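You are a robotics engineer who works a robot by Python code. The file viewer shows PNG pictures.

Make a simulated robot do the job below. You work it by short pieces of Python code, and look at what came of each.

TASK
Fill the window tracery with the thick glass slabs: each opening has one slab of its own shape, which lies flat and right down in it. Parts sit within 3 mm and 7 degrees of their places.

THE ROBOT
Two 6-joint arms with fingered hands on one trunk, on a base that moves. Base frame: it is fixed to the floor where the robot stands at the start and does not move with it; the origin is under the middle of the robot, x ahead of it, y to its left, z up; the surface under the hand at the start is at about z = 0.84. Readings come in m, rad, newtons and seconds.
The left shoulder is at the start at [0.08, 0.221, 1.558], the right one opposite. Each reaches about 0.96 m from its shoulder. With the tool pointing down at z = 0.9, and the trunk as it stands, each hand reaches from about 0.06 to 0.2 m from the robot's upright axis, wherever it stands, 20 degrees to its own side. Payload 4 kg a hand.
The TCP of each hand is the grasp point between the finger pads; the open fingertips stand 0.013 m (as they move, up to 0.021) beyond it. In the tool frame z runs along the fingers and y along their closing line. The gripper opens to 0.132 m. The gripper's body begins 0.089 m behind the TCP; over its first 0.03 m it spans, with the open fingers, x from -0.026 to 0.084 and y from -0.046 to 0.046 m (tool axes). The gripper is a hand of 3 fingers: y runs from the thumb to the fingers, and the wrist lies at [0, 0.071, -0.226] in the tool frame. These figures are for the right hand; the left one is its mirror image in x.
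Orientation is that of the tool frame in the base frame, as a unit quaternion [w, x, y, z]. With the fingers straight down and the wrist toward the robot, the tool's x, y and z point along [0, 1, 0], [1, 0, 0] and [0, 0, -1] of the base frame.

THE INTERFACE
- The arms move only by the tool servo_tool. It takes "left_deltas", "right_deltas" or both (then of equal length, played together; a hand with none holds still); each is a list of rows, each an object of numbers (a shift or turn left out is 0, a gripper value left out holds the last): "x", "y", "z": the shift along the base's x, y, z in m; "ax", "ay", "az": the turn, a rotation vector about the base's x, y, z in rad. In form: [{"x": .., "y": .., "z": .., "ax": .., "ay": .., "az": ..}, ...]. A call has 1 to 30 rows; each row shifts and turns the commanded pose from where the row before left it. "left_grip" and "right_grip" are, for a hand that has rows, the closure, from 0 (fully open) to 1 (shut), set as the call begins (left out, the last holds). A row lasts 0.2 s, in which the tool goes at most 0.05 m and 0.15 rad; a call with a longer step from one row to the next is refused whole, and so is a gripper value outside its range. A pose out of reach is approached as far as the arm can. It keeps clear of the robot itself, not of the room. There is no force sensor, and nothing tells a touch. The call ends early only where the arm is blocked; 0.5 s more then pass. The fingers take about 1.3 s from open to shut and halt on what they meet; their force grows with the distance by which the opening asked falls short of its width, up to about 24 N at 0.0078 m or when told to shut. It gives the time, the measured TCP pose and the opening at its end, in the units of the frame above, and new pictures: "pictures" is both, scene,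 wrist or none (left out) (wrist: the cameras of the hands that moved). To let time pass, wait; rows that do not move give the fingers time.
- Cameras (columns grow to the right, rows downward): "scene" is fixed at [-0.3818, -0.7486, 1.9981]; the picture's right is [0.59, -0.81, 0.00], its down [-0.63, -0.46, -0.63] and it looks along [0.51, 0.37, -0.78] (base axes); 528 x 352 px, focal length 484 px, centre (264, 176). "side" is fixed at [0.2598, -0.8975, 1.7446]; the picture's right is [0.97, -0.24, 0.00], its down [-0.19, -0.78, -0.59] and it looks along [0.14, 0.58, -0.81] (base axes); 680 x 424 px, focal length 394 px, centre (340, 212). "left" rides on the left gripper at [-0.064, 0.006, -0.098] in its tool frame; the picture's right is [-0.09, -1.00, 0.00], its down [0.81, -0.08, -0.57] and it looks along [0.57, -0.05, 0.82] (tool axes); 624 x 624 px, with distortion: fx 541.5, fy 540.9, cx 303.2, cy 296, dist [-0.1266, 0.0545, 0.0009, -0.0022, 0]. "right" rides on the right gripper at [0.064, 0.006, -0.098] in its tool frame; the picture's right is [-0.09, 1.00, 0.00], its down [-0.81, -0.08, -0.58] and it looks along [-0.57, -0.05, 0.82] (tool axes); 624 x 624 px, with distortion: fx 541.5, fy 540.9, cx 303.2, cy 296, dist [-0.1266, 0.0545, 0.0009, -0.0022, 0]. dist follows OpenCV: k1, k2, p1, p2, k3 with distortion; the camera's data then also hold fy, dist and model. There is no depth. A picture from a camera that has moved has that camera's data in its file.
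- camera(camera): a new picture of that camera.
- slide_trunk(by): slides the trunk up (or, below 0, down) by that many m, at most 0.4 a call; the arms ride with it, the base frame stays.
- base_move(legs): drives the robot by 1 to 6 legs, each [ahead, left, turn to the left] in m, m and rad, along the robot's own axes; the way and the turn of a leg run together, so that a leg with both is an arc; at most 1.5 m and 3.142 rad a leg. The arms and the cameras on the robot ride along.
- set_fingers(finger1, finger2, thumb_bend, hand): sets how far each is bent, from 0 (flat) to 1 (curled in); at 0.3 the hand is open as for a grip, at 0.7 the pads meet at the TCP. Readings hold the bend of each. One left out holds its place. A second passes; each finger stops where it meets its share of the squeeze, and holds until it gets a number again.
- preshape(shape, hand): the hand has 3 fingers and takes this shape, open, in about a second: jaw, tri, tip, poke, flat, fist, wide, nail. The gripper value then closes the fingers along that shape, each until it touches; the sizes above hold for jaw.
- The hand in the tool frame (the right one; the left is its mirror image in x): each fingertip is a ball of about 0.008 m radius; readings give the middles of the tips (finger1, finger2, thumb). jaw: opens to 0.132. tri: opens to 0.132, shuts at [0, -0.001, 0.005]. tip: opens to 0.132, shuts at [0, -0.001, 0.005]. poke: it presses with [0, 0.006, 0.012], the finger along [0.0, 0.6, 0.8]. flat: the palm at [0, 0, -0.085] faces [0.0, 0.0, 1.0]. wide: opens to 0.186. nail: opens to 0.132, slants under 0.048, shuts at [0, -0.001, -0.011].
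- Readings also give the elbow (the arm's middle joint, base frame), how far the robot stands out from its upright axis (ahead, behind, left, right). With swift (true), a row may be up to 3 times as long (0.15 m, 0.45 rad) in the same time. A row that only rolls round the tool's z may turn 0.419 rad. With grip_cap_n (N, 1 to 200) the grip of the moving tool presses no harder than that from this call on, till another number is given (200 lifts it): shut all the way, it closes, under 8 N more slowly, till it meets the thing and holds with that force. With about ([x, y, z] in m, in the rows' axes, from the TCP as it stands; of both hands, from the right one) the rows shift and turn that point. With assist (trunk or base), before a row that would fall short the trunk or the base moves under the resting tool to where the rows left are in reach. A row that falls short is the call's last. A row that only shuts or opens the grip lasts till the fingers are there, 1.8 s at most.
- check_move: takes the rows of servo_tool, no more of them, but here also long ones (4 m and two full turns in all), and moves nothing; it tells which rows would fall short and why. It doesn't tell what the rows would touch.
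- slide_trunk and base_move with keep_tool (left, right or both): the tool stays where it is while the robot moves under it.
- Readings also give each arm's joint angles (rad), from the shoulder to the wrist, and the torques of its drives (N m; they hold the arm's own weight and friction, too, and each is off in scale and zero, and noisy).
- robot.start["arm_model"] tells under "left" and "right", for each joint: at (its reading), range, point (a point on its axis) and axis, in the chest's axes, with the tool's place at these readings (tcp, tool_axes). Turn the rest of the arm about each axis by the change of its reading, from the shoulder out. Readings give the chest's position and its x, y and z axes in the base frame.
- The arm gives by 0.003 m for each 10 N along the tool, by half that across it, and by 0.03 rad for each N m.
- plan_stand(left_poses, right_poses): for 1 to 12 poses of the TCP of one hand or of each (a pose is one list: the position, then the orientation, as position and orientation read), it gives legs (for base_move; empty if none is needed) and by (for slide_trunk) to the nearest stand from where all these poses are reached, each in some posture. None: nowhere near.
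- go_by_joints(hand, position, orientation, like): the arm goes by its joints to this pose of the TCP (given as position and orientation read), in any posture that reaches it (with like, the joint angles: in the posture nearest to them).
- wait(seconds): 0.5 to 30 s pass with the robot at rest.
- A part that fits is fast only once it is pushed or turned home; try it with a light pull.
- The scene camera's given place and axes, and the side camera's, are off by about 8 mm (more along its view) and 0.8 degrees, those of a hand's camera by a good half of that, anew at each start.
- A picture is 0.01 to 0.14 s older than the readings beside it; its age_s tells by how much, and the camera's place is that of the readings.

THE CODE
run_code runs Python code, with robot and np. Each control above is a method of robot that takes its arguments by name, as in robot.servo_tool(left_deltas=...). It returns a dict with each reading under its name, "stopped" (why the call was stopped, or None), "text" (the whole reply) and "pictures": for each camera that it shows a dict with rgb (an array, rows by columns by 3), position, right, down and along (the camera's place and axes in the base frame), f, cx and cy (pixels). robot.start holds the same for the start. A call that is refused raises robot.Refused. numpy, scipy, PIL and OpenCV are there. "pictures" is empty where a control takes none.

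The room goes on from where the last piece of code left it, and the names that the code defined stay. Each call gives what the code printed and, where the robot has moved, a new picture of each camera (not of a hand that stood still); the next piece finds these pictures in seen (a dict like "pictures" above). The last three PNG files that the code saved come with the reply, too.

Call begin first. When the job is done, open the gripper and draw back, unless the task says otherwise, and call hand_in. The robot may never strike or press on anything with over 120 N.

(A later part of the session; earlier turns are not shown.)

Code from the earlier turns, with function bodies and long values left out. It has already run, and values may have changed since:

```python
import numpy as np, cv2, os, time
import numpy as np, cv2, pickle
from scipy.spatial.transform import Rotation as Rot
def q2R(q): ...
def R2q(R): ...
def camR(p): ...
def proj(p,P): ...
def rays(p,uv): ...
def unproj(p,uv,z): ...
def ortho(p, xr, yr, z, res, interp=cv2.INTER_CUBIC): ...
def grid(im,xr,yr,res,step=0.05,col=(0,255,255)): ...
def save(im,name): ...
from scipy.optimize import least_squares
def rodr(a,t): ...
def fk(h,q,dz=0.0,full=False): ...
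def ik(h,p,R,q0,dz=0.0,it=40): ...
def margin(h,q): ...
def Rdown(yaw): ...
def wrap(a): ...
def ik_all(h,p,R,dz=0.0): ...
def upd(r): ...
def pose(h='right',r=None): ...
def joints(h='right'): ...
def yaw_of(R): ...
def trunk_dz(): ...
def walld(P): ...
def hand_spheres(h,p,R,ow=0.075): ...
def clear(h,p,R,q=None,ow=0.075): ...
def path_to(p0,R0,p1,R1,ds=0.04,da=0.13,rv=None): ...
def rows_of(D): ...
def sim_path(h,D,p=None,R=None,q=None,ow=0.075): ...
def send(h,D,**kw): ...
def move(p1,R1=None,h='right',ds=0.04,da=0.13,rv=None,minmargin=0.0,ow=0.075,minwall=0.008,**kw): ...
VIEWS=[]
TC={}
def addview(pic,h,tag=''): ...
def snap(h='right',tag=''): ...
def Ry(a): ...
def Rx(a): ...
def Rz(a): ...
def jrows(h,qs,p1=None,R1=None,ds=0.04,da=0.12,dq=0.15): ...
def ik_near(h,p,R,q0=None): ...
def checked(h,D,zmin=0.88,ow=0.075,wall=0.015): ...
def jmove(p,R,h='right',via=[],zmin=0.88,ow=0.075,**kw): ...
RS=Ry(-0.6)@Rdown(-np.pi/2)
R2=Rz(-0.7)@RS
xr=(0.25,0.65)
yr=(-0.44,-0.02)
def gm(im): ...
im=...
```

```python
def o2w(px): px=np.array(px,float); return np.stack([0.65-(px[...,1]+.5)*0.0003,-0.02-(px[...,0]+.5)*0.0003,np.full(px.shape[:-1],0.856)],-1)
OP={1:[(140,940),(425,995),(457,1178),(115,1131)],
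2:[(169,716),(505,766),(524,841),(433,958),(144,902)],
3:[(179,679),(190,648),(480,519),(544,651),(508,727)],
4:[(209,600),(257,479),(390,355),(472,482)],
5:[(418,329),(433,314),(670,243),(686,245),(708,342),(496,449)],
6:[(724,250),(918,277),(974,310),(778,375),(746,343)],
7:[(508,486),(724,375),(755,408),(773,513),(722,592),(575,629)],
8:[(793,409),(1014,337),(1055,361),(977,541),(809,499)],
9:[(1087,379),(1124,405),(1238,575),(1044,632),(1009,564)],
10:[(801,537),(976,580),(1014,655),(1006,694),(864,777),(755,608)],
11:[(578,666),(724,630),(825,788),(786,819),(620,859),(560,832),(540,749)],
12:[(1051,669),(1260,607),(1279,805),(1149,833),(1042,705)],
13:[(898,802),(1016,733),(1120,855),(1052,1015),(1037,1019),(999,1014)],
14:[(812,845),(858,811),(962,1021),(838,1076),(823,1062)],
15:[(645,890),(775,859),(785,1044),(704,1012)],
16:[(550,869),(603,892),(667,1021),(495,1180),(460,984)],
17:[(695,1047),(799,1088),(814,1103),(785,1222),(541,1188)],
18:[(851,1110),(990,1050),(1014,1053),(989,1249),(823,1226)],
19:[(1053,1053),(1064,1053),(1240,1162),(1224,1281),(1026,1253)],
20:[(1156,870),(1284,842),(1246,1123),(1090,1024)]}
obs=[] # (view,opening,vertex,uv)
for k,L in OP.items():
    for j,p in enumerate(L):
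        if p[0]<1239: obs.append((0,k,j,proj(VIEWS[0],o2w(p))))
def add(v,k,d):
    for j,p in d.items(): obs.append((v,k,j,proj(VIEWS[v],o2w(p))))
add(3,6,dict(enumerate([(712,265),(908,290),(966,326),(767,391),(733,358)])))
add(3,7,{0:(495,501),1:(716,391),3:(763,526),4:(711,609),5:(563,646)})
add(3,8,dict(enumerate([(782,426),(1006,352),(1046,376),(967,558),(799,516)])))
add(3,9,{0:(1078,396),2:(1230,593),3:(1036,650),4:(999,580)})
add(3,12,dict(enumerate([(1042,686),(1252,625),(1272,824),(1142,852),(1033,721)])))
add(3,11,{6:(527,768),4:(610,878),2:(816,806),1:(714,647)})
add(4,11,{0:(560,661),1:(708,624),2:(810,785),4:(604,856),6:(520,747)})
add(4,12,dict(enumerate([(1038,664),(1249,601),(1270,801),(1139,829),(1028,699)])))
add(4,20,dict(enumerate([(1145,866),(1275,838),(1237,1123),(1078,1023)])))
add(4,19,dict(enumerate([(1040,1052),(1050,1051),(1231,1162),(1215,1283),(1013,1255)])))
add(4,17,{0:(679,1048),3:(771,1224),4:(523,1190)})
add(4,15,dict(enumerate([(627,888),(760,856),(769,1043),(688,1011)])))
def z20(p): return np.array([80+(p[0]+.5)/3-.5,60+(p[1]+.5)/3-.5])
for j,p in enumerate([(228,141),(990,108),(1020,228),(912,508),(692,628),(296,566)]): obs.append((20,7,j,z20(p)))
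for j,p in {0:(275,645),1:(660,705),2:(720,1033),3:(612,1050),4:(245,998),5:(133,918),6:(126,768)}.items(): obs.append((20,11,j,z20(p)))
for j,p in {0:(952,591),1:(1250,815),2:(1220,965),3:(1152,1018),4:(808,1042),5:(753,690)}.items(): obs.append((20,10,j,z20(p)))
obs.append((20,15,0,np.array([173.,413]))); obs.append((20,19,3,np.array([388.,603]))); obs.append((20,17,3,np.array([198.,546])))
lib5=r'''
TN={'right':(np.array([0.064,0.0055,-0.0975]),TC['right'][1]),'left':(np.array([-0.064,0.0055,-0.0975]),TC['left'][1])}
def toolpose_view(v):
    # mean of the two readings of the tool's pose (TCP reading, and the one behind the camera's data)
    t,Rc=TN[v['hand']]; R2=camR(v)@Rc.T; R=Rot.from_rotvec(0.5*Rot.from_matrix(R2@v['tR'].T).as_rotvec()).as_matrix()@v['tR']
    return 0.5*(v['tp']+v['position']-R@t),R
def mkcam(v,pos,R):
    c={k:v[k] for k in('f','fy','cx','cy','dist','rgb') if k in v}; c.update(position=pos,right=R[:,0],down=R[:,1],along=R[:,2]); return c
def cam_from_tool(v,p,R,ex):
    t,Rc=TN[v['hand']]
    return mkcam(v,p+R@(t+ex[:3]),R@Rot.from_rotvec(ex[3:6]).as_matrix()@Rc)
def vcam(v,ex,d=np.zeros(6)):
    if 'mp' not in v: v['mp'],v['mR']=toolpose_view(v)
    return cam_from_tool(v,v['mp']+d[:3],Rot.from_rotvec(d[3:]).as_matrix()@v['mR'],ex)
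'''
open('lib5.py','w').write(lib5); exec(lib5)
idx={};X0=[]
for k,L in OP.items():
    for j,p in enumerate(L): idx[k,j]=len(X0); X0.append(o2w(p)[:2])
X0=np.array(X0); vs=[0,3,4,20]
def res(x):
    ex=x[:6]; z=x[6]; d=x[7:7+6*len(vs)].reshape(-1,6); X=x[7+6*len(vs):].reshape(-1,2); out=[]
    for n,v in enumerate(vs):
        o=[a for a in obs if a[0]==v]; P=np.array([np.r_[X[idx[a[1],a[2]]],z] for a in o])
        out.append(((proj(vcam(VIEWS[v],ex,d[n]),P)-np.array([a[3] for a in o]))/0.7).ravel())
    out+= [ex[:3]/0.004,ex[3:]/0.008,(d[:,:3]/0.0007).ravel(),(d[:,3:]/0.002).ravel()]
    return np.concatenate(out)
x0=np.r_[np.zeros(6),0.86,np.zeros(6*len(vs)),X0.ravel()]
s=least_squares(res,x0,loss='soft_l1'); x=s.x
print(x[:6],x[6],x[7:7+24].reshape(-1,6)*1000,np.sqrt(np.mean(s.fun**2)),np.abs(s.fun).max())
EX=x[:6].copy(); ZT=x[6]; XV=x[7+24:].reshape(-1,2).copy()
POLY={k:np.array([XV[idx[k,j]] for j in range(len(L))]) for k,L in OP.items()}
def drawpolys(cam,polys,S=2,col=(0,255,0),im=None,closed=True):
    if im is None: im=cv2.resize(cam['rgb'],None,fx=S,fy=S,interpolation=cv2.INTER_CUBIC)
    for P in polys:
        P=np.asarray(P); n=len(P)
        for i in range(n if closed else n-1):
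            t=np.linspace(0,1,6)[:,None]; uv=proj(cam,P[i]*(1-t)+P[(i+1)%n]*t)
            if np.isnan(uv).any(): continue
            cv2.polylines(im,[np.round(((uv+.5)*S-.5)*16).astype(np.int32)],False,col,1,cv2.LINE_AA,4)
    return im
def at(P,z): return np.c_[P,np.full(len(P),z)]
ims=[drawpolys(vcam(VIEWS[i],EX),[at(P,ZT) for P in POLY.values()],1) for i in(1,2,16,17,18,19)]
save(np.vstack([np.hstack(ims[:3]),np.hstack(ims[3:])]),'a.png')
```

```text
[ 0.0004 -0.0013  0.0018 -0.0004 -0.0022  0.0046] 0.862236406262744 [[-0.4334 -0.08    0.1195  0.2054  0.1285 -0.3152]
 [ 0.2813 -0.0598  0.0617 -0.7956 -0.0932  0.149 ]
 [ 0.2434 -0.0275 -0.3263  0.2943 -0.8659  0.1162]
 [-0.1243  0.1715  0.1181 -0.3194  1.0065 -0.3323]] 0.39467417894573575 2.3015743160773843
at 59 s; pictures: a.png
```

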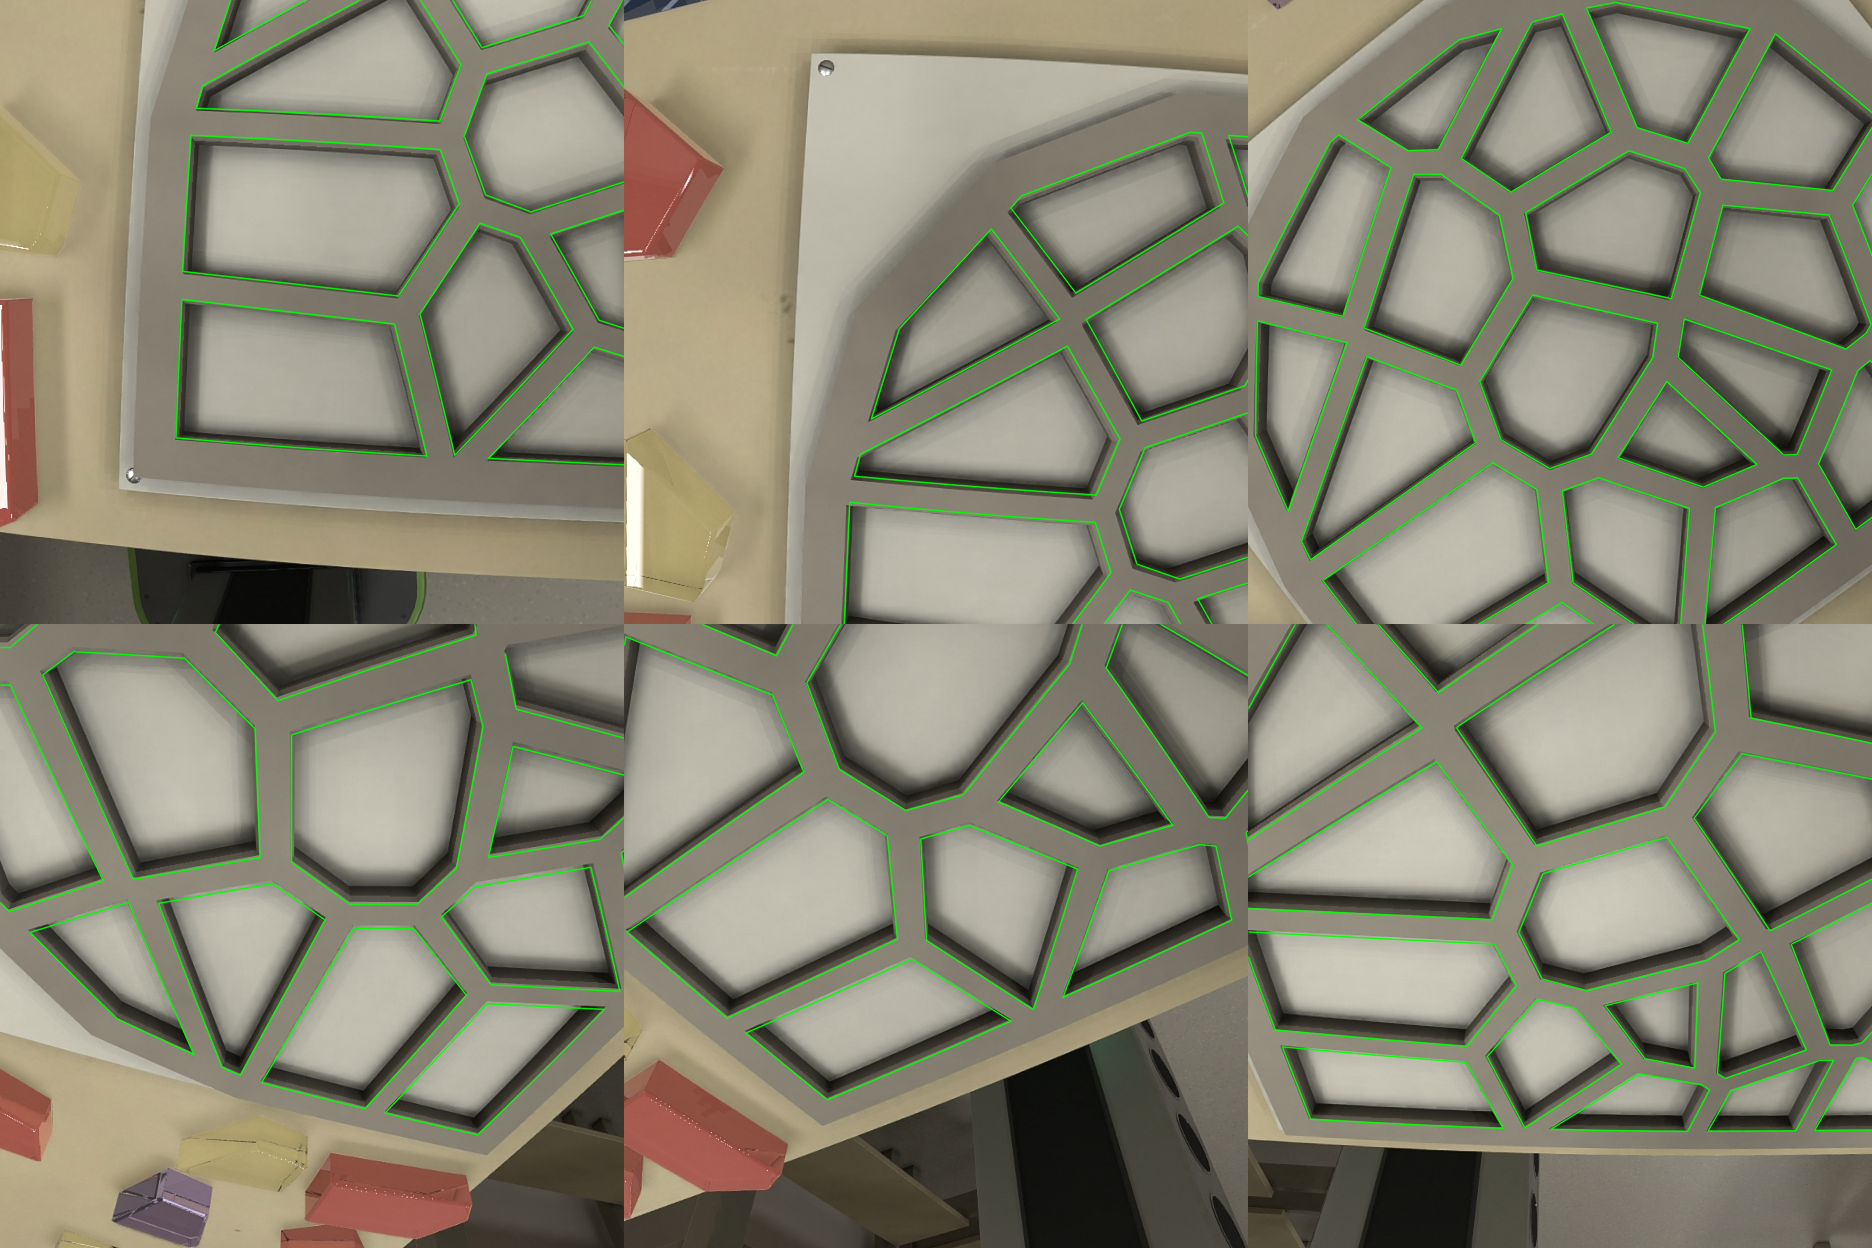

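```python
lib6=r'''
def reach(h,D):
    t=robot.check_move(**{h+'_deltas':rows_of(D[:30])})['text']
    return ('every row is in reach' in t),t
def move(p1,R1=None,h='right',ds=0.04,da=0.13,rv=None,minmargin=0.0,ow=0.075,minwall=0.008,**kw):
    p0,R0=pose(h); p1=np.array(p1,float)
    if R1 is None: R1=R0
    D=path_to(p0,R0,p1,R1,ds,da,rv); s=sim_path(h,D,ow=ow)
    if s['margin']<minmargin or s['wall']<minwall or s['jump']>0.7: raise Exception('bad path %s'%s)
    ok,t=reach(h,D)
    if not ok: raise Exception(t)
    r=send(h,D,**kw); p,R=pose(h)
    if np.linalg.norm(p-p1)>0.01 or r.get('stopped'): raise Exception('not reached %s %s'%(p-p1,r['text'][-700:]))
    return r
'''
open('lib6.py','w').write(lib6); exec(lib6)
move((0.48,-0.3,0.96),Ry(-0.3)@Rdown(-np.pi/2),ow=0.105)
R3=Rz(-0.9)@Ry(-0.45)@Rdown(-np.pi/2)
for P,R in [((0.42,-0.45,0.96),R3),((0.30,-0.50,0.96),R3),((0.28,-0.62,0.96),R3),((0.40,-0.66,0.96),R3),((0.56,-0.64,0.96),R3),((0.5,-0.55,0.96),R3)]:
    try:
        move(P,R,ow=0.105,minmargin=0.02); v=snap(tag='surveyA'); print(v['id'],v['tp'],v['position'],v['age_s'])
    except Exception as e: print(P,str(e)[:500])
```

```text
21 [ 0.4186 -0.4489  0.9592] [ 0.4245 -0.4623  1.0746] 0.046
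22 [ 0.2997 -0.4996  0.9591] [ 0.305  -0.5128  1.0744] 0.022
23 [ 0.2816 -0.6206  0.9606] [ 0.2864 -0.6355  1.0763] 0.047
24 [ 0.4008 -0.6607  0.959 ] [ 0.4057 -0.6752  1.0758] 0.023
25 [ 0.5601 -0.6382  0.9607] [ 0.5656 -0.6529  1.0763] 0.035
26 [ 0.4989 -0.5499  0.9615] [ 0.5039 -0.5634  1.0772] 0.026
at 73 s; pictures: scene, right, side
```

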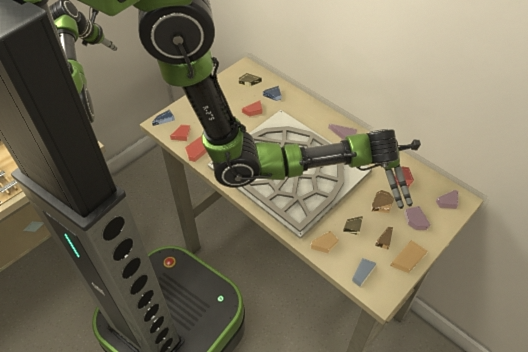

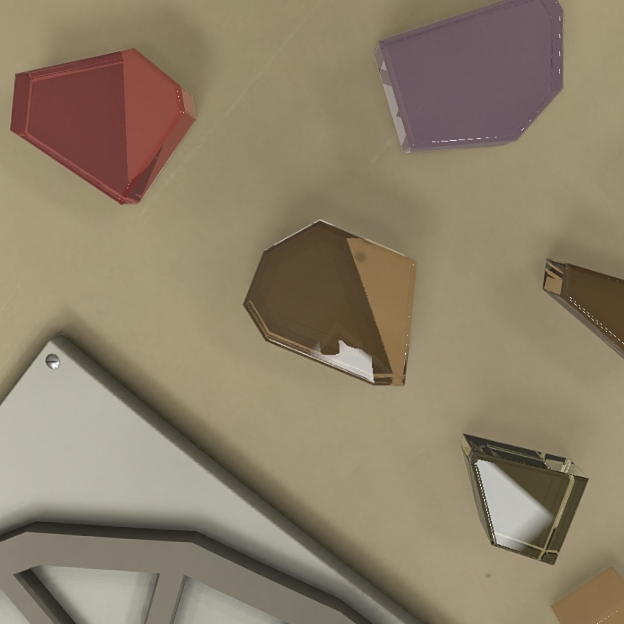

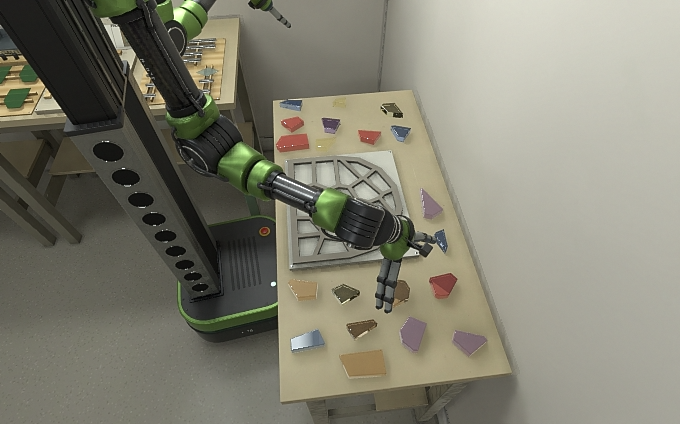

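```python
def tr(f,*a,**k):
    try: f(*a,**k); return True
    except Exception as e: print('FAIL',str(e)[:500]); return False
move((0.45,-0.3,0.93),Rdown(np.radians(-140)),ow=0.105); snap(tag='cal')
move((0.40,-0.3,0.91),Rdown(np.radians(-90)),ow=0.105); snap(tag='cal')
move((0.48,-0.22,0.95),Ry(-0.3)@Rdown(np.radians(-70)),ow=0.105)
via=np.array([0,0.05,0,1.65,0,-1.8,0]); print(fk('right',via))
if tr(jmove,np.array([0.46,-0.22,0.95]),Ry(-0.3)@Rdown(np.radians(70)),via=[via],ow=0.105):
    snap(tag='cal')
    for P,yd in [((0.45,-0.24,0.92),60),((0.42,-0.2,0.92),90),((0.45,-0.3,0.92),125),((0.42,-0.25,0.93),160),((0.42,-0.15,0.90),140),((0.40,-0.3,0.90),90)]:
        if tr(move,P,Rdown(np.radians(yd)),ow=0.105,minmargin=0.02): v=snap(tag='cal'); print(v['id'],v['tp'])
```

```text
(array([ 0.5496, -0.2211,  0.9661]), array([[ 0.    ,  0.8264,  0.5631],
       [ 1.    ,  0.    , -0.0001],
       [-0.0001,  0.5631, -0.8264]]))
30 [ 0.4493 -0.2396  0.9209]
31 [ 0.4195 -0.2007  0.9191]
32 [ 0.4503 -0.299   0.9203]
33 [ 0.421  -0.2499  0.9285]
34 [ 0.4205 -0.1501  0.9026]
35 [ 0.3994 -0.3008  0.898 ]
at 98 s; pictures: scene, right, side
```

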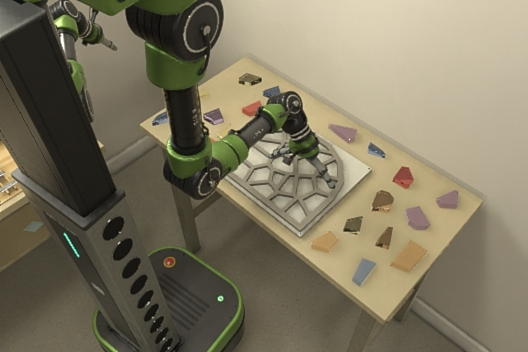

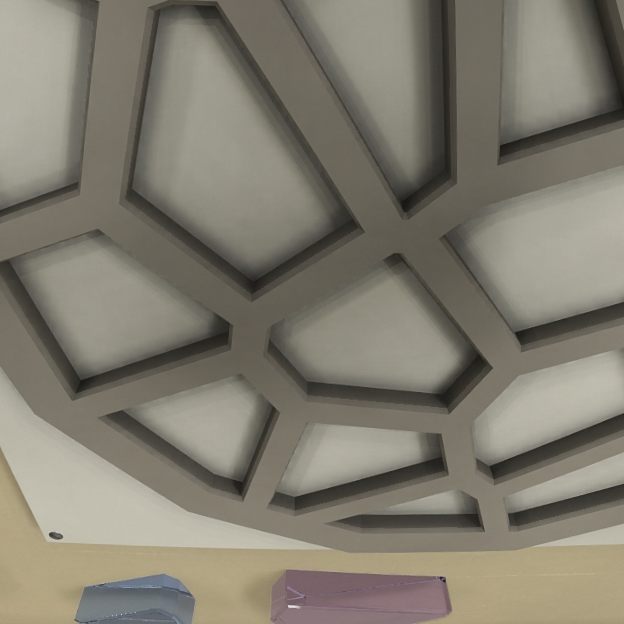

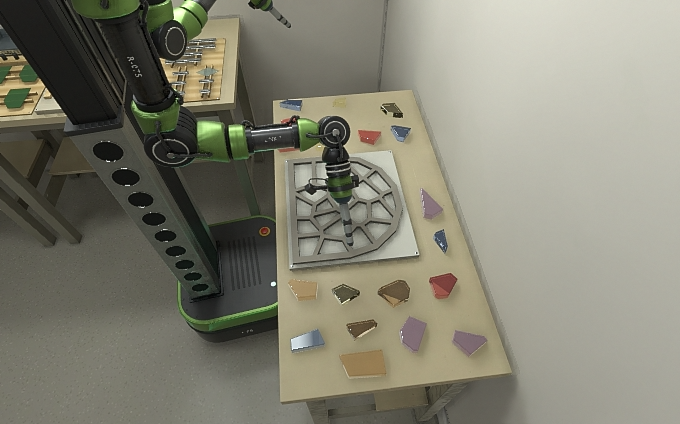

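```python
lib7=r'''
from scipy.ndimage import map_coordinates, gaussian_filter1d
def area(P): return 0.5*np.sum(P[:,0]*np.roll(P[:,1],-1)-np.roll(P[:,0],-1)*P[:,1])
def centroid(P):
    x,y=P[:,0],P[:,1]; x1,y1=np.roll(x,-1),np.roll(y,-1); c=x*y1-x1*y
    return np.array([((x+x1)*c).sum(),((y+y1)*c).sum()])/(3*c.sum())
def normals(P):
    e=np.roll(P,-1,0)-P; e=e/np.linalg.norm(e,axis=1,keepdims=True)
    return np.sign(area(P))*np.c_[e[:,1],-e[:,0]]   # outward
def samples(P,step=0.004,trim=0.002):
    out=[]; N=normals(P)
    for j in range(len(P)):
        a,b=P[j],P[(j+1)%len(P)]; L=np.linalg.norm(b-a)
        if L<2*trim+0.0005: ts=[0.5]
        else: ts=np.linspace(trim/L,1-trim/L,max(1,int((L-2*trim)/step)+1)) if L-2*trim>step else [0.5]
        for t in ts: out.append((j,a+(b-a)*t,N[j],(b-a)/L))
    return out
def profiles(img,uv,n,s,half=2):
    t=np.c_[-n[:,1],n[:,0]]; k=np.arange(-half,half+1)
    G=uv[:,None,None,:]+s[None,:,None,None]*n[:,None,None,:]+k[None,None,:,None]*t[:,None,None,:]
    if img.ndim==2: return map_coordinates(img,[G[...,1],G[...,0]],order=1,mode='nearest').mean(2)
    return np.stack([map_coordinates(img[...,c],[G[...,1],G[...,0]],order=1,mode='nearest').mean(2) for c in range(3)],-1)
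def top_edges(cam,polys,W=5,mask=None,thr=2.0,z=None,step=0.004):
    z=ZT if z is None else z
    g=cam['rgb'].astype(np.float32).mean(2); S=[(k,)+s for k,P in polys.items() for s in samples(P,step)]
    P=at(np.array([s[2] for s in S]),z); N=at(np.array([s[3] for s in S]),0); T=at(np.array([s[4] for s in S]),0)
    uv=proj(cam,P); tt=proj(cam,P+T*1e-3)-uv; nn=proj(cam,P-N*1e-3)-uv
    n=np.c_[-tt[:,1],tt[:,0]]; n/=np.linalg.norm(n,axis=1,keepdims=True); sc=(n*nn).sum(1); n*=np.sign(sc)[:,None]; sc=np.abs(sc)*1e3
    ok=np.isfinite(uv).all(1)&np.isfinite(n).all(1); ok[ok]&=(uv[ok]>8).all(1)&(uv[ok]<615).all(1); ok&=np.nan_to_num(sc)*0.010>2*W
    if mask is not None:
        ii=np.where(ok)[0]; ok[ii]=~mask[uv[ii,1].round().astype(int),uv[ii,0].round().astype(int)]
    ii=np.where(ok)[0]; s=np.arange(-W-2,W+2.01,0.25)
    if not len(ii): return []
    pr=profiles(g,uv[ii],n[ii],s); d=np.abs(gaussian_filter1d(pr,2.0,axis=1,order=1,mode='nearest'))*4; out=[]
    for a,i in enumerate(ii):
        dd=d[a]; pk=np.where((dd[1:-1]>dd[:-2])&(dd[1:-1]>=dd[2:])&(dd[1:-1]>max(thr,0.0)))[0]+1
        if not len(pk) or abs(s[pk[0]])>W: continue
        m=pk[0]; o=s[m]+0.25*0.5*(dd[m-1]-dd[m+1])/(dd[m-1]-2*dd[m]+dd[m+1])
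        out.append((S[i][0],S[i][1],uv[i]+o*n[i],sc[i],o,dd[m]))
    return out
def edge_res(cam,E,polys,z=None):
    z=ZT if z is None else z
    W=unproj(cam,E['uv'],z)[:,:2]
    return ((W-E['a'])*E['n']).sum(1)*E['sc']
def pack(E,polys):
    NN={k:normals(P) for k,P in polys.items()}
    return dict(uv=np.array([e[2] for e in E]),sc=np.array([e[3] for e in E]),a=np.array([polys[e[0]][e[1]] for e in E]),n=np.array([NN[e[0]][e[1]] for e in E]),k=np.array([e[0] for e in E]),j=np.array([e[1] for e in E]))
PRI=np.r_[[0.0006]*3,[0.0018]*3]
def localize(v,polys=None,mask=None,Ws=(9,5,3,2),d0=None,ex=None,verbose=False):
    polys=POLY if polys is None else polys; ex=EXS[v['hand']] if ex is None else ex
    d=np.zeros(6) if d0 is None else d0.copy()
    for W in Ws:
        E=top_edges(vcam(v,ex,d),polys,W,mask)
        if len(E)<15: return d,0,9
        E=pack(E,polys)
        s=least_squares(lambda x:np.r_[edge_res(vcam(v,ex,x*PRI),E,polys)/0.5,x*2],d/PRI,loss='cauchy'); d=s.x*PRI
    r=s.fun[:-6]*0.5
    return d,int((np.abs(r)<0.8).sum()),float(np.median(np.abs(r)))
'''
open('lib7.py','w').write(lib7); exec(lib7)
EXS={'right':EX,'left':np.zeros(6)}
CV=[0,1,2,3,4,16,17,18,19,20,27,28,29,30,31,32,33,34,35]
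DV={}
for i in CV:
    DV[i],n,m=localize(VIEWS[i],Ws=(12,9,5,3)); print(i,DV[i]*1000,n,round(m,2))
```

```text
0 [0. 0. 0. 0. 0. 0.] 0 9
1 [ 0.6827 -0.1832  0.2311 -0.7719 -0.6252  1.0082] 286 0.44
2 [ 1.3946 -1.5298  0.2706 -0.0454  0.0549  0.9965] 239 0.48
3 [ 0.1108 -0.1042 -0.0882 -0.8535 -0.2696  0.3657] 392 0.4
4 [ 0.1375 -0.1775 -0.5642  0.4502 -0.5663  0.3833] 476 0.35
16 [0. 0. 0. 0. 0. 0.] 0 9
17 [-0.5623  1.1683 -0.1614  0.3094  0.7319 -2.2845] 399 0.4
18 [-0.6968 -0.186   0.2894  3.7194 -1.0488 -1.9168] 278 0.32
19 [-0.6554 -0.7542 -0.22    1.5502  0.2911  0.4091] 559 0.34
20 [-0.3693  0.084  -0.2902  0.4715  1.2054 -0.2487] 687 0.3
27 [-1.2067  0.8242 -0.0204  1.2168 -1.2332 -1.017 ] 643 0.3
28 [-0.8482  0.5082  0.5356  2.9456 -1.5198 -1.5466] 332 0.38
29 [ 1.9809 -0.1634  0.2576 -0.4651 -1.8213 -1.0806] 298 0.34
30 [ 1.1802 -0.3141  1.2839  2.784   2.4065 -0.8139] 323 0.36
31 [ 1.7377  0.3155  0.1417 -2.956   0.146   0.4643] 382 0.4
32 [ 0.6547  0.4314  0.2975  1.9099 -1.5623 -0.8658] 375 0.36
33 [-0.1463 -0.1166  1.2695  0.0029 -3.2682 -0.842 ] 456 0.38
34 [ 0.4203  0.8164  0.3549 -3.7096  1.0759 -1.8692] 175 0.51
35 [ 1.0709  0.3362  0.9751 -1.1369  0.6095  0.2675] 353 0.32
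at 98 s; pictures: none, as the robot has not moved
```

```python
lib7=lib7.replace("if len(E)<15: return d,0,9","if len(E)<15:\n            if W==Ws[-1]: return d,0,9\n            continue"); open('lib7.py','w').write(lib7); exec(lib7)
for i in (0,16): DV[i],n,m=localize(VIEWS[i],Ws=(7,5,3))
from scipy.sparse import lil_matrix
def global_ba(CV,W=3):
    global ZT,EX,POLY
    EE=[pack(top_edges(vcam(VIEWS[i],EX,DV[i]),POLY,W),POLY) for i in CV]
    X0=np.array([POLY[k][j] for k,j in idx]); nv=len(CV)
    for E in EE:
        E['i0']=np.array([idx[k,j] for k,j in zip(E['k'],E['j'])]); E['i1']=np.array([idx[k,(j+1)%len(POLY[k])] for k,j in zip(E['k'],E['j'])])
    def f(x):
        ex=x[:6]*1e-3; z=ZT+x[6]*1e-3; d=x[7:7+6*nv].reshape(-1,6); X=X0+x[7+6*nv:].reshape(-1,2)*1e-3; out=[]
        for n,(i,E) in enumerate(zip(CV,EE)):
            Wp=unproj(vcam(VIEWS[i],ex,d[n]*PRI),E['uv'],z)[:,:2]; a=X[E['i0']]; e=X[E['i1']]-a; e/=np.linalg.norm(e,axis=1,keepdims=True)
            r=((Wp-a)[:,0]*e[:,1]-(Wp-a)[:,1]*e[:,0])*E['sc']/0.4
            out.append(0.5*np.sign(r)*np.sqrt(np.log1p(r*r)))
        out+=[x[:3]/4,x[3:6]/8,d.ravel(),x[7+6*nv:]/0.7]
        return np.concatenate(out)
    x0=np.r_[EX*1e3,0,np.concatenate([DV[i]/PRI for i in CV]),np.zeros(X0.size)]
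    s=least_squares(f,x0,max_nfev=25); x=s.x
    EX=x[:6]*1e-3; ZT=ZT+x[6]*1e-3; EXS['right']=EX
    for n,i in enumerate(CV): DV[i]=x[7+6*n:13+6*n]*PRI
    X=X0+x[7+6*nv:].reshape(-1,2)*1e-3
    POLY={k:np.array([X[idx[k,j]] for j in range(len(L))]) for k,L in OP.items()}
    print('ex',EX*1e3,'z',ZT,'cost',s.cost,'n',sum(len(E['uv']) for E in EE))
t=time.time()
for W in(4,3,2): global_ba(CV,W)
print(time.time()-t)
for i in CV:
    DV[i],n,m=localize(VIEWS[i],Ws=(2,),d0=DV[i]); print(i,DV[i]*1000,n,round(m,2))
```

```text
ex [-0.5587 -0.9641  3.7306  0.8772 -2.5264  4.1798] z 0.8601114961024822 cost 230.89892494594338 n 10149
ex [-0.5412 -0.9892  3.65    0.9528 -2.5379  3.6709] z 0.860167013486267 cost 207.99835063899204 n 10158
ex [-0.5268 -1.0067  3.5781  1.0068 -2.5362  3.2893] z 0.8602143680435483 cost 198.41797731689934 n 10141
375.6455874443054
0 [-0.8277  0.0539 -0.1486  0.141   0.0594 -0.5606] 995 0.06
1 [ 0.2409  0.0025  0.3885 -0.9858 -0.0845  1.0685] 376 0.08
2 [ 0.8064 -1.066   0.3122 -0.2825 -0.7684  0.4736] 302 0.06
3 [-0.0432  0.3509 -0.1872 -1.4469 -0.3563  0.0819] 473 0.06
4 [ 0.0973  0.0844 -0.4445 -0.5876  0.29    0.7935] 565 0.06
16 [-0.1228  0.2277 -0.3259 -0.747  -0.064   0.4043] 793 0.06
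17 [-0.1501  0.305  -0.5234  1.2009  1.7956 -1.5071] 489 0.07
18 [ 0.0604 -0.3774 -0.0275  1.8041  0.2125  0.1049] 382 0.04
19 [ 0.1576 -0.3284 -0.35    0.1977 -0.5077  1.1625] 657 0.06
20 [ 0.2578  0.9116 -0.4298 -0.1994 -0.0266  0.1105] 783 0.07
27 [-0.3379  0.3416 -0.2825  0.1848 -0.3047 -0.4188] 742 0.06
28 [ 0.25    0.8894  0.2268  0.4628 -0.3056 -0.0524] 414 0.07
29 [ 0.496   0.1633 -0.1642 -0.2119 -0.142  -1.4811] 357 0.06
30 [ 0.1982  0.0727  0.6714  1.5604  0.2558 -1.165 ] 407 0.06
31 [ 0.773   0.0799 -0.1588 -1.6542  0.7279 -0.0766] 488 0.06
32 [ 0.0887 -0.1456  0.2142  1.2026  0.2985 -0.8873] 455 0.07
33 [-0.2321 -1.0793  1.1033 -0.0036 -0.7029 -0.1221] 561 0.07
34 [-0.1316 -0.0789 -0.3344  0.2687  0.1893 -0.5185] 284 0.06
35 [ 0.3154  0.141   0.5022 -1.1938  0.035   0.2513] 440 0.06
at 98 s; pictures: none, as the robot has not moved
```

```python
pickle.dump((POLY,EX,ZT),open('model.pkl','wb'))
CAMS={i:vcam(VIEWS[i],EX,DV[i]) for i in CV}
# scan (inset, depth) for lines along the walls that face the camera
ins=np.arange(-0.0005,0.0031,0.0001); dep=np.arange(0,0.014,0.0002); acc=np.zeros((len(dep),len(ins))); cnt=0
for i in CV[1:]:
    c=CAMS[i]; g=cv2.GaussianBlur(np.log(c['rgb'].astype(np.float32).mean(2)+10),(0,0),0.6); G=np.hypot(cv2.Sobel(g,cv2.CV_32F,1,0),cv2.Sobel(g,cv2.CV_32F,0,1))
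    S=[s for P in POLY.values() for s in samples(P,0.008,0.012) ]
    P=at(np.array([s[1] for s in S]),ZT); N=at(np.array([s[2] for s in S]),0)
    vv=P-c['position']; tan=(vv*N).sum(1)/-vv[:,2]; uv=proj(c,P)
    ok=(tan>0.05)&(tan<1.2)&(np.nan_to_num(uv,nan=-9)>50).all(1)&(np.nan_to_num(uv,nan=999)<570).all(1)
    Q=P[ok][:,None,None,:]-N[ok][:,None,None,:]*ins[None,None,:,None]-np.array([0,0,1.])*dep[None,:,None,None]
    u=proj(c,Q); acc+=map_coordinates(G,[u[...,1],u[...,0]],order=1).sum(0); cnt+=ok.sum()
acc/=cnt
from scipy.ndimage import maximum_filter
for a,b in zip(*np.where(acc==maximum_filter(acc,9))): print('depth',dep[a],'inset',ins[b],acc[a,b])
save(cv2.resize((acc/acc.max()*255).astype(np.uint8),None,fx=10,fy=10),'a.png')
# mosaic of the slabs
xr=(0.17,0.75); 
def mosaic(xr,yr,z,res,ids):
    best=None
    xs=xr[1]-(np.arange(int(round((xr[1]-xr[0])/res)))+.5)*res; ys=yr[1]-(np.arange(int(round((yr[1]-yr[0])/res)))+.5)*res
    X,Y=np.meshgrid(xs,ys,indexing='ij'); out=np.zeros(X.shape+(3,),np.uint8); bd=np.full(X.shape,9.)
    for i in ids:
        c=vcam(VIEWS[i],EX,DV.get(i,np.zeros(6))); im=ortho(c,xr,yr,z,res); d=np.hypot(X-c['position'][0],Y-c['position'][1]); m=(d<bd)&(im.sum(2)>0)
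        out[m]=im[m]; bd[m]=d[m]
    return out
SV=list(range(1,16))+list(range(21,27))
yr=(-0.76,0.28); save(grid(mosaic(xr,yr,0.85,0.00055,SV),xr,yr,0.00055),'m.png')
```

```text
depth 0.0 inset 0.0 0.9356724480841179
depth 0.002 inset 0.0012 1.1597212654229676
depth 0.0088 inset 0.0013 1.808342941325088
depth 0.0098 inset 0.0027999999999999995 0.38167492761688643
at 98 s; pictures: a.png, m.png
```

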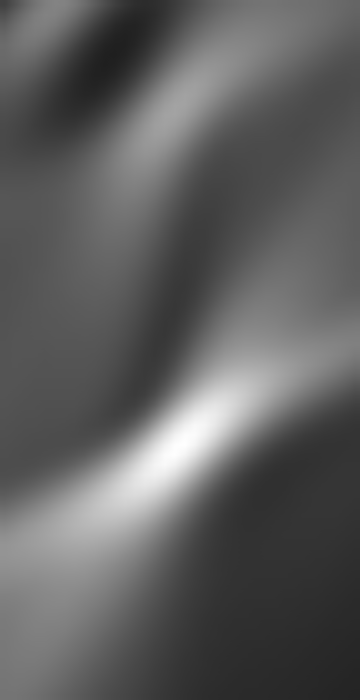

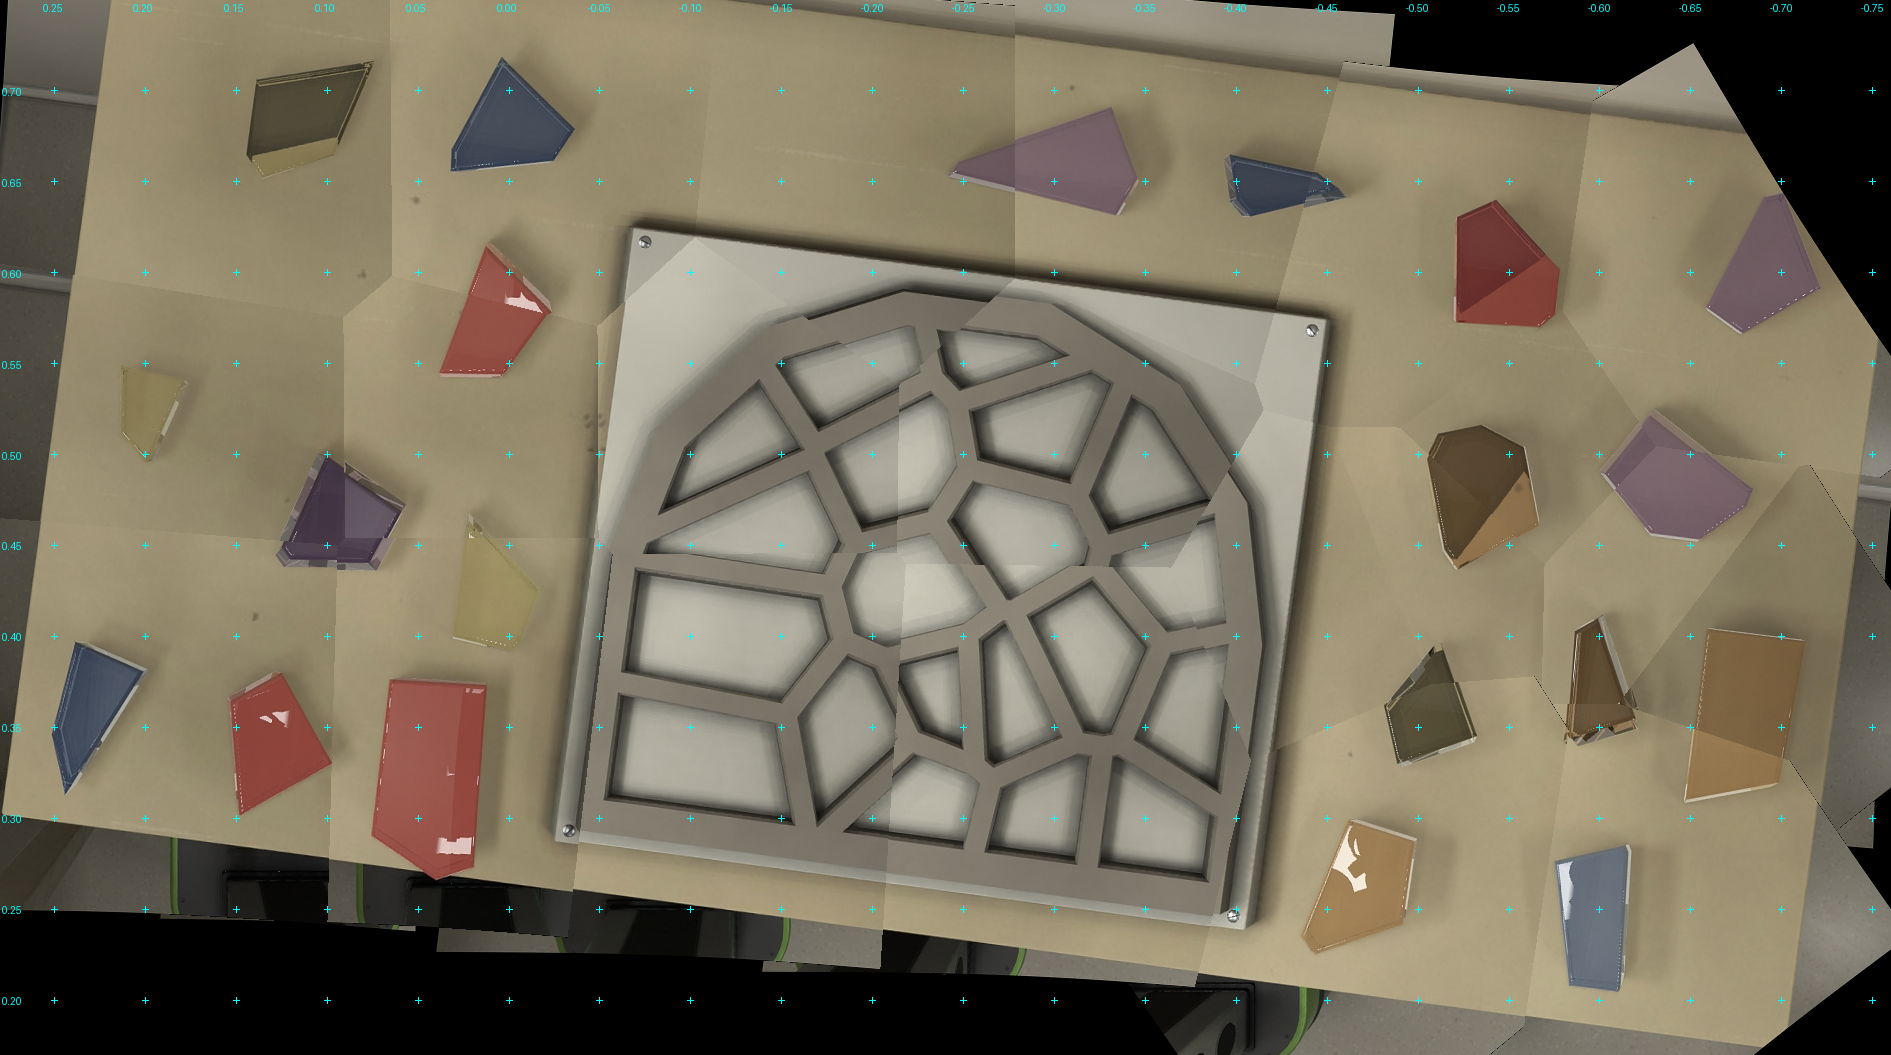

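```python
SL={'a':[(257,80),(373,62),(337,152),(262,177),(247,156)],'b':[(502,58),(574,129),(553,162),(451,171),(452,150)],
'c':[(488,245),(551,311),(503,376),(440,375)],'d':[(122,367),(187,382),(149,461),(122,432)],'e':[(324,455),(404,505),(377,565),(286,564),(280,553)],
'f':[(470,515),(538,588),(515,647),(453,637)],'g':[(76,643),(147,670),(66,793),(52,733)],'h':[(281,672),(331,763),(240,815),(231,698)],
'i':[(390,680),(486,685),(473,867),(436,880),(372,835)],'j':[(949,173),(957,163),(1111,108),(1138,180),(1120,215)],'k':[(1228,155),(1320,173),(1345,196),(1247,216),(1231,203)],
'l':[(1457,217),(1495,200),(1560,270),(1554,313),(1539,327),(1455,321)],'m':[(1765,197),(1782,195),(1819,288),(1743,333),(1707,309)],
'n':[(1438,434),(1481,425),(1523,447),(1538,524),(1458,569),(1444,552),(1427,459)],'o':[(1652,412),(1752,490),(1746,507),(1699,541),(1651,533),(1603,473)],
'p':[(1440,645),(1476,738),(1398,766),(1385,707)],'q':[(1602,616),(1635,724),(1577,743),(1569,736),(1576,632)],'r':[(1708,629),(1804,640),(1779,784),(1685,801)],
's':[(1352,821),(1417,839),(1402,924),(1315,953),(1302,936)],'t':[(1555,860),(1630,846),(1620,990),(1570,986)]}
SW={k:np.array([[0.75-(r+.5)*0.00055,0.28-(c+.5)*0.00055] for c,r in L]) for k,L in SL.items()}
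lib8=r'''
def inset(P,c):
    N=normals(P); b=(N*P).sum(1)-c; Q=centroid(P)+np.array([[-1,-1],[1,-1],[1,1],[-1,1]],float)
    for n,bb in zip(N,b):
        out=[]; d=Q@n-bb
        for i in range(len(Q)):
            j=(i+1)%len(Q)
            if d[i]<=0: out.append(Q[i])
            if d[i]*d[j]<0: out.append(Q[i]+(Q[j]-Q[i])*d[i]/(d[i]-d[j]))
        Q=np.array(out)
    return Q
def R2d(a): return np.array([[np.cos(a),-np.sin(a)],[np.sin(a),np.cos(a)]])
def support(P,n=120):
    a=np.arange(n)*2*np.pi/n; return (P@np.array([np.cos(a),np.sin(a)])).max(0)
CEN={k:centroid(P) for k,P in POLY.items()}
'''
open('lib8.py','w').write(lib8); exec(lib8)
from scipy.optimize import linear_sum_assignment
names=list(SL); C=np.zeros((20,20)); A=np.zeros((20,20)); CM=np.zeros((20,20)); OFF=np.zeros((20,20))
for a,sn in enumerate(names):
    hs=support(SW[sn]-centroid(SW[sn]),360)
    for k in POLY:
        Q=inset(POLY[k],0.002)-CEN[k]
        for mir in(0,1):
            ho=support(Q*[1,-1] if mir else Q,360); e=[np.sqrt(np.mean((hs-np.roll(ho,r))**2)) for r in range(360)]; r=int(np.argmin(e))
            if mir: CM[a,k-1]=e[r]
            else: C[a,k-1]=e[r]; A[a,k-1]=wrap(np.radians(r)); OFF[a,k-1]=np.mean(hs-np.roll(ho,r))
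ra,ca=linear_sum_assignment(C); SP={}; NAME={}
for a,k in zip(ra,ca):
    o=np.sort(C[a])[:2]
    print(names[a],k+1,'err %.2f next %.2f mirrored %.2f off %.2f rot %.0f'%(C[a,k]*1e3,o[1]*1e3,CM[a,k]*1e3,OFF[a,k]*1e3,np.degrees(A[a,k])),centroid(SW[names[a]]),CEN[k+1])
    SP[k+1]=np.r_[centroid(SW[names[a]]),A[a,k]]; NAME[k+1]=names[a]
```

```text
a 16 err 0.60 next 4.17 mirrored 3.73 off 0.52 rot 147 [0.6858 0.1132] [ 0.3476 -0.1844]
b 9 err 0.77 next 2.22 mirrored 2.98 off 0.73 rot 119 [ 0.68   -0.0007] [ 0.4907 -0.3478]
c 20 err 0.69 next 3.03 mirrored 3.11 off -0.53 rot 167 [0.5726 0.0078] [ 0.359  -0.3735]
d 15 err 0.51 next 5.71 mirrored 2.61 off 0.08 rot -27 [0.5257 0.1986] [ 0.3679 -0.2361]
e 12 err 0.67 next 2.55 mirrored 3.11 off -0.27 rot 50 [0.4633 0.0921] [ 0.4326 -0.367 ]
f 17 err 0.56 next 3.70 mirrored 3.12 off 0.06 rot -90 [0.4237 0.0095] [ 0.3091 -0.2276]
g 4 err 1.27 next 4.34 mirrored 2.91 off 1.02 rot 33 [0.3613 0.2302] [ 0.5045 -0.1231]
h 19 err 1.23 next 3.41 mirrored 4.28 off 1.07 rot 127 [0.3415 0.1301] [ 0.2977 -0.3527]
i 2 err 1.60 next 5.78 mirrored 3.82 off 1.50 rot -86 [0.3238 0.0426] [ 0.3998 -0.1182]
j 3 err 1.01 next 8.11 mirrored 1.89 off 0.50 rot -5 [ 0.6591 -0.3054] [ 0.4575 -0.1378]
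k 6 err 0.81 next 3.38 mirrored 3.57 off 0.33 rot -6 [ 0.6472 -0.4214] [ 0.554  -0.2654]
l 10 err 0.92 next 3.05 mirrored 3.18 off 0.88 rot -34 [ 0.6003 -0.5461] [ 0.4547 -0.282 ]
m 8 err 0.58 next 3.07 mirrored 3.09 off 0.44 rot 45 [ 0.601  -0.6908] [ 0.5156 -0.2938]
n 11 err 0.47 next 3.25 mirrored 3.29 off 0.15 rot -92 [ 0.4791 -0.534 ] [ 0.4245 -0.2191]
o 7 err 0.45 next 3.54 mirrored 3.30 off 0.38 rot -65 [ 0.4838 -0.6414] [ 0.4956 -0.2136]
p 18 err 0.54 next 3.79 mirrored 3.14 off 0.00 rot 28 [ 0.3576 -0.5057] [ 0.3052 -0.294 ]
q 14 err 1.14 next 3.03 mirrored 2.98 off -0.97 rot -8 [ 0.372  -0.5985] [ 0.3644 -0.2773]
r 1 err 0.49 next 5.09 mirrored 6.05 off -0.22 rot -90 [ 0.3578 -0.6788] [ 0.3328 -0.1045]
s 13 err 1.32 next 3.55 mirrored 4.72 off 0.95 rot -49 [ 0.2613 -0.4698] [ 0.3891 -0.3196]
t 5 err 1.51 next 4.04 mirrored 3.40 off 1.41 rot -111 [ 0.246  -0.5971] [ 0.5449 -0.1891]
at 98 s; pictures: none, as the robot has not moved
```

```python
lib9=r'''
from scipy.spatial import ConvexHull
def cproj(cam,P):
    c=(P-cam['position'])@camR(cam); return c[:,:2]/c[:,2:]*cam['f']
def cundist(cam,uv):
    c=rays(cam,uv)@camR(cam); return c[:,:2]/c[:,2:]*cam['f']
def cdist(cam,xy):
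    return proj(cam,cam['position']+np.c_[xy/cam['f'],np.ones(len(xy))]@camR(cam).T)
def hull(xy): return xy[ConvexHull(xy).vertices]
def sdist(H,pts):
    N=normals(H); return (pts@N.T-(N*H).sum(1)).max(1)
def sil_points(cam,V,W=6,mask=None,step=5,thr=5.0,rel=0.25):
    c=(V-cam['position'])@camR(cam)
    if c[:,2].min()<0.03: return np.zeros((0,2))
    H=hull(cproj(cam,V)); N=normals(H); P=[];NN=[]
    for j in range(len(H)):
        a,b=H[j],H[(j+1)%len(H)]; L=np.linalg.norm(b-a)
        if L<8: continue
        for t in np.linspace(4/L,1-4/L,max(1,int((L-8)/step)+1)): P.append(a+(b-a)*t); NN.append(N[j])
    if not P: return np.zeros((0,2))
    P=np.array(P);NN=np.array(NN); uv=cdist(cam,P); n=cdist(cam,P+NN)-uv; n/=np.linalg.norm(n,axis=1,keepdims=True)
    ok=(np.nan_to_num(uv,nan=-1)>W+3).all(1)&(np.nan_to_num(uv,nan=999)<620-W).all(1)
    if mask is not None:
        ii=np.where(ok)[0]; ok[ii]=~mask[uv[ii,1].round().astype(int),uv[ii,0].round().astype(int)]
    uv=uv[ok];n=n[ok]
    if not len(uv): return np.zeros((0,2))
    s=np.arange(W+2,-W-2.01,-0.25); pr=profiles(cam['rgb'].astype(np.float32),uv,n,s)
    d=np.linalg.norm(gaussian_filter1d(pr,2.5,axis=1,order=1,mode='nearest'),axis=2)*4; out=[]
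    for a in range(len(uv)):
        dd=d[a]; pk=np.where((dd[1:-1]>dd[:-2])&(dd[1:-1]>=dd[2:])&(dd[1:-1]>max(thr,min(10,rel*dd.max()))))[0]+1
        if not len(pk) or abs(s[pk[0]])>W: continue
        out.append(uv[a]+s[pk[0]]*n[a])
    return np.array(out).reshape(-1,2)
def slab_local(k,c,T,bev=0.0):
    Q=inset(POLY[k],c)-CEN[k]
    if bev<=0: return np.r_[at(Q,0),at(Q,T)]
    Q2=inset(POLY[k],c+bev)-CEN[k]
    return np.r_[at(Q2,0),at(Q,bev),at(Q,T-bev),at(Q2,T)]
def place(V,sp,z): return V@Rz(sp[2]).T+np.array([sp[0],sp[1],z])
'''
open('lib9.py','w').write(lib9); exec(lib9)
def fit_slab(k,ids,free=True,g0=(0.840,0.018,0.002),Ws=(14,8,4,3)):
    x=np.r_[SP[k],g0,np.zeros(6*len(ids))]; sc=np.r_[1e-3,1e-3,0.02,1e-3,1e-3,1e-3,np.tile(PRI,len(ids))]; x00=x.copy()
    for W in Ws:
        V=place(slab_local(k,x[5],x[4]),x[:3],x[3]); U=[]
        for n,i in enumerate(ids):
            c=vcam(VIEWS[i],EX,DV.get(i,0)+x[6+6*n:12+6*n]); uv=sil_points(c,V,W); U.append(cundist(c,uv) if len(uv) else uv)
        def f(y):
            xx=y*sc; V=place(slab_local(k,xx[5],xx[4]),xx[:3],xx[3]); out=[]
            for n,i in enumerate(ids):
                if len(U[n]):
                    r=sdist(hull(cproj(vcam(VIEWS[i],EX,DV.get(i,0)+xx[6+6*n:12+6*n]),V)),U[n])/(0.15*W+0.2); out.append(0.5*np.sign(r)*np.sqrt(np.log1p(r*r)))
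                out.append(y[6+6*n:12+6*n]*(10 if i in DV else 1))
            out.append((xx[3:6]-x00[3:6])/(np.array([0.01,0.01,0.003]) if free else 1e-6))
            return np.concatenate(out)
        s=least_squares(f,x/sc,max_nfev=15,diff_step=None); x=s.x*sc
    return x,s.cost,sum(map(len,U))
def views_of(k,nmax=6):
    out=[]
    for v in VIEWS[:36]:
        c=vcam(v,EX); uv=proj(c,place(slab_local(k,0.002,0.018),SP[k],0.84))
        if np.isfinite(uv).all() and ((uv>5)&(uv<619)).all(1).mean()>0.8: out.append(v['id'])
    return out[:nmax]
t=time.time()
for k in (2,20,12,11,10,1,14,7):
    ids=views_of(k); x,cost,n=fit_slab(k,ids); print(k,ids,x[:3],'z0 %.4f T %.4f c %.4f'%tuple(x[3:6]),round(cost/n,3),n,round(time.time()-t))
```

```text
2 [14, 17] [ 0.3282  0.0421 -1.4965] z0 0.8402 T 0.0207 c 0.0025 0.027 215 1
20 [10, 13, 33, 34] [0.5744 0.0083 2.9181] z0 0.8398 T 0.0205 c 0.0024 0.038 329 4
12 [12, 13, 14, 15, 17] [0.4643 0.0935 0.8628] z0 0.8400 T 0.0204 c 0.0024 0.06 449 10
11 [5, 6, 25, 26] [ 0.4789 -0.5339 -1.6184] z0 0.8376 T 0.0200 c 0.0020 0.047 401 16
10 [7, 25, 26] [ 0.6002 -0.5445 -0.5814] z0 0.8389 T 0.0209 c 0.0023 0.035 279 19
1 [5, 24] [ 0.358  -0.6776 -1.5616] z0 0.8425 T 0.0188 c 0.0025 0.041 276 20
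14 [5, 6, 23, 24] [ 0.3724 -0.5988 -0.1261] z0 0.8405 T 0.0187 c 0.0022 0.034 335 23
7 [5, 24, 25, 26] [ 0.4844 -0.6407 -1.1288] z0 0.8379 T 0.0187 c 0.0017 0.063 412 28
at 98 s; pictures: none, as the robot has not moved
```

```python
Z0=0.840; TH=0.020; CL=0.0024; ZF=ZT-0.009
tiles=[]
for k in POLY:
    ids=views_of(k,4); x,cost,n=fit_slab(k,ids,free=False,g0=(Z0,TH,CL)); SP[k]=x[:3].copy()
    print(k,ids,x[:2],round(np.degrees(x[2]),1),round(cost/n,3),n)
    j=int(np.argmin([np.linalg.norm(VIEWS[i]['position'][:2]-x[:2]) for i in ids])); i=ids[j]
    c=vcam(VIEWS[i],EX,DV.get(i,0)+x[6+6*j:12+6*j]); V=place(slab_local(k,CL,TH),x[:3],Z0); n=len(V)//2
    im=drawpolys(c,[V[n:]],S=2); u=(proj(c,V.mean(0))*2).astype(int); im=np.pad(im,((300,300),(300,300),(0,0)))
    tl=cv2.resize(im[u[1]+300-270:u[1]+300+270,u[0]+300-270:u[0]+300+270],(380,380),interpolation=cv2.INTER_AREA); cv2.putText(tl,str(k),(5,25),0,0.9,(255,255,255),2); tiles.append(tl)
save(np.vstack([np.hstack(tiles[i:i+5]) for i in range(0,20,5)]),'a.png')
pickle.dump((POLY,EX,ZT,SP),open('model.pkl','wb'))
```

```text
1 [5, 24] [ 0.3576 -0.6778] -89.4 0.043 277
2 [14, 17] [0.328  0.0426] -85.8 0.043 211
3 [8, 29, 30, 31] [ 0.6584 -0.3047] -5.5 0.038 356
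4 [15] [0.362  0.2283] 33.6 0.032 92
5 [23, 24] [ 0.2478 -0.5991] -110.1 0.039 192
6 [7, 8, 29, 30] [ 0.6469 -0.4212] -4.4 0.027 244
7 [5, 24, 25, 26] [ 0.4843 -0.6405] -64.7 0.086 409
8 [25] [ 0.6005 -0.6892] 44.4 0.036 94
9 [10] [ 0.6793 -0.0005] 119.0 0.023 91
10 [7, 25, 26] [ 0.6001 -0.5446] -33.3 0.036 278
11 [5, 6, 25, 26] [ 0.4789 -0.5345] -92.7 0.057 403
12 [12, 13, 14, 15] [0.4639 0.0934] 49.4 0.057 399
13 [22] [ 0.2631 -0.4704] -48.0 0.027 93
14 [5, 6, 23, 24] [ 0.3724 -0.5989] -7.2 0.041 335
15 [12] [0.5256 0.1977] -26.7 0.071 48
16 [11] [0.6846 0.1143] 146.7 0.025 103
17 [2, 13, 14, 17] [0.4239 0.0108] -89.6 0.084 268
18 [5, 6, 21, 22] [ 0.3578 -0.5063] 26.8 0.044 327
19 [14, 15] [0.3428 0.1313] 126.8 0.047 195
20 [10, 13, 33, 34] [0.5743 0.0083] 167.2 0.046 329
at 98 s; pictures: a.png
```

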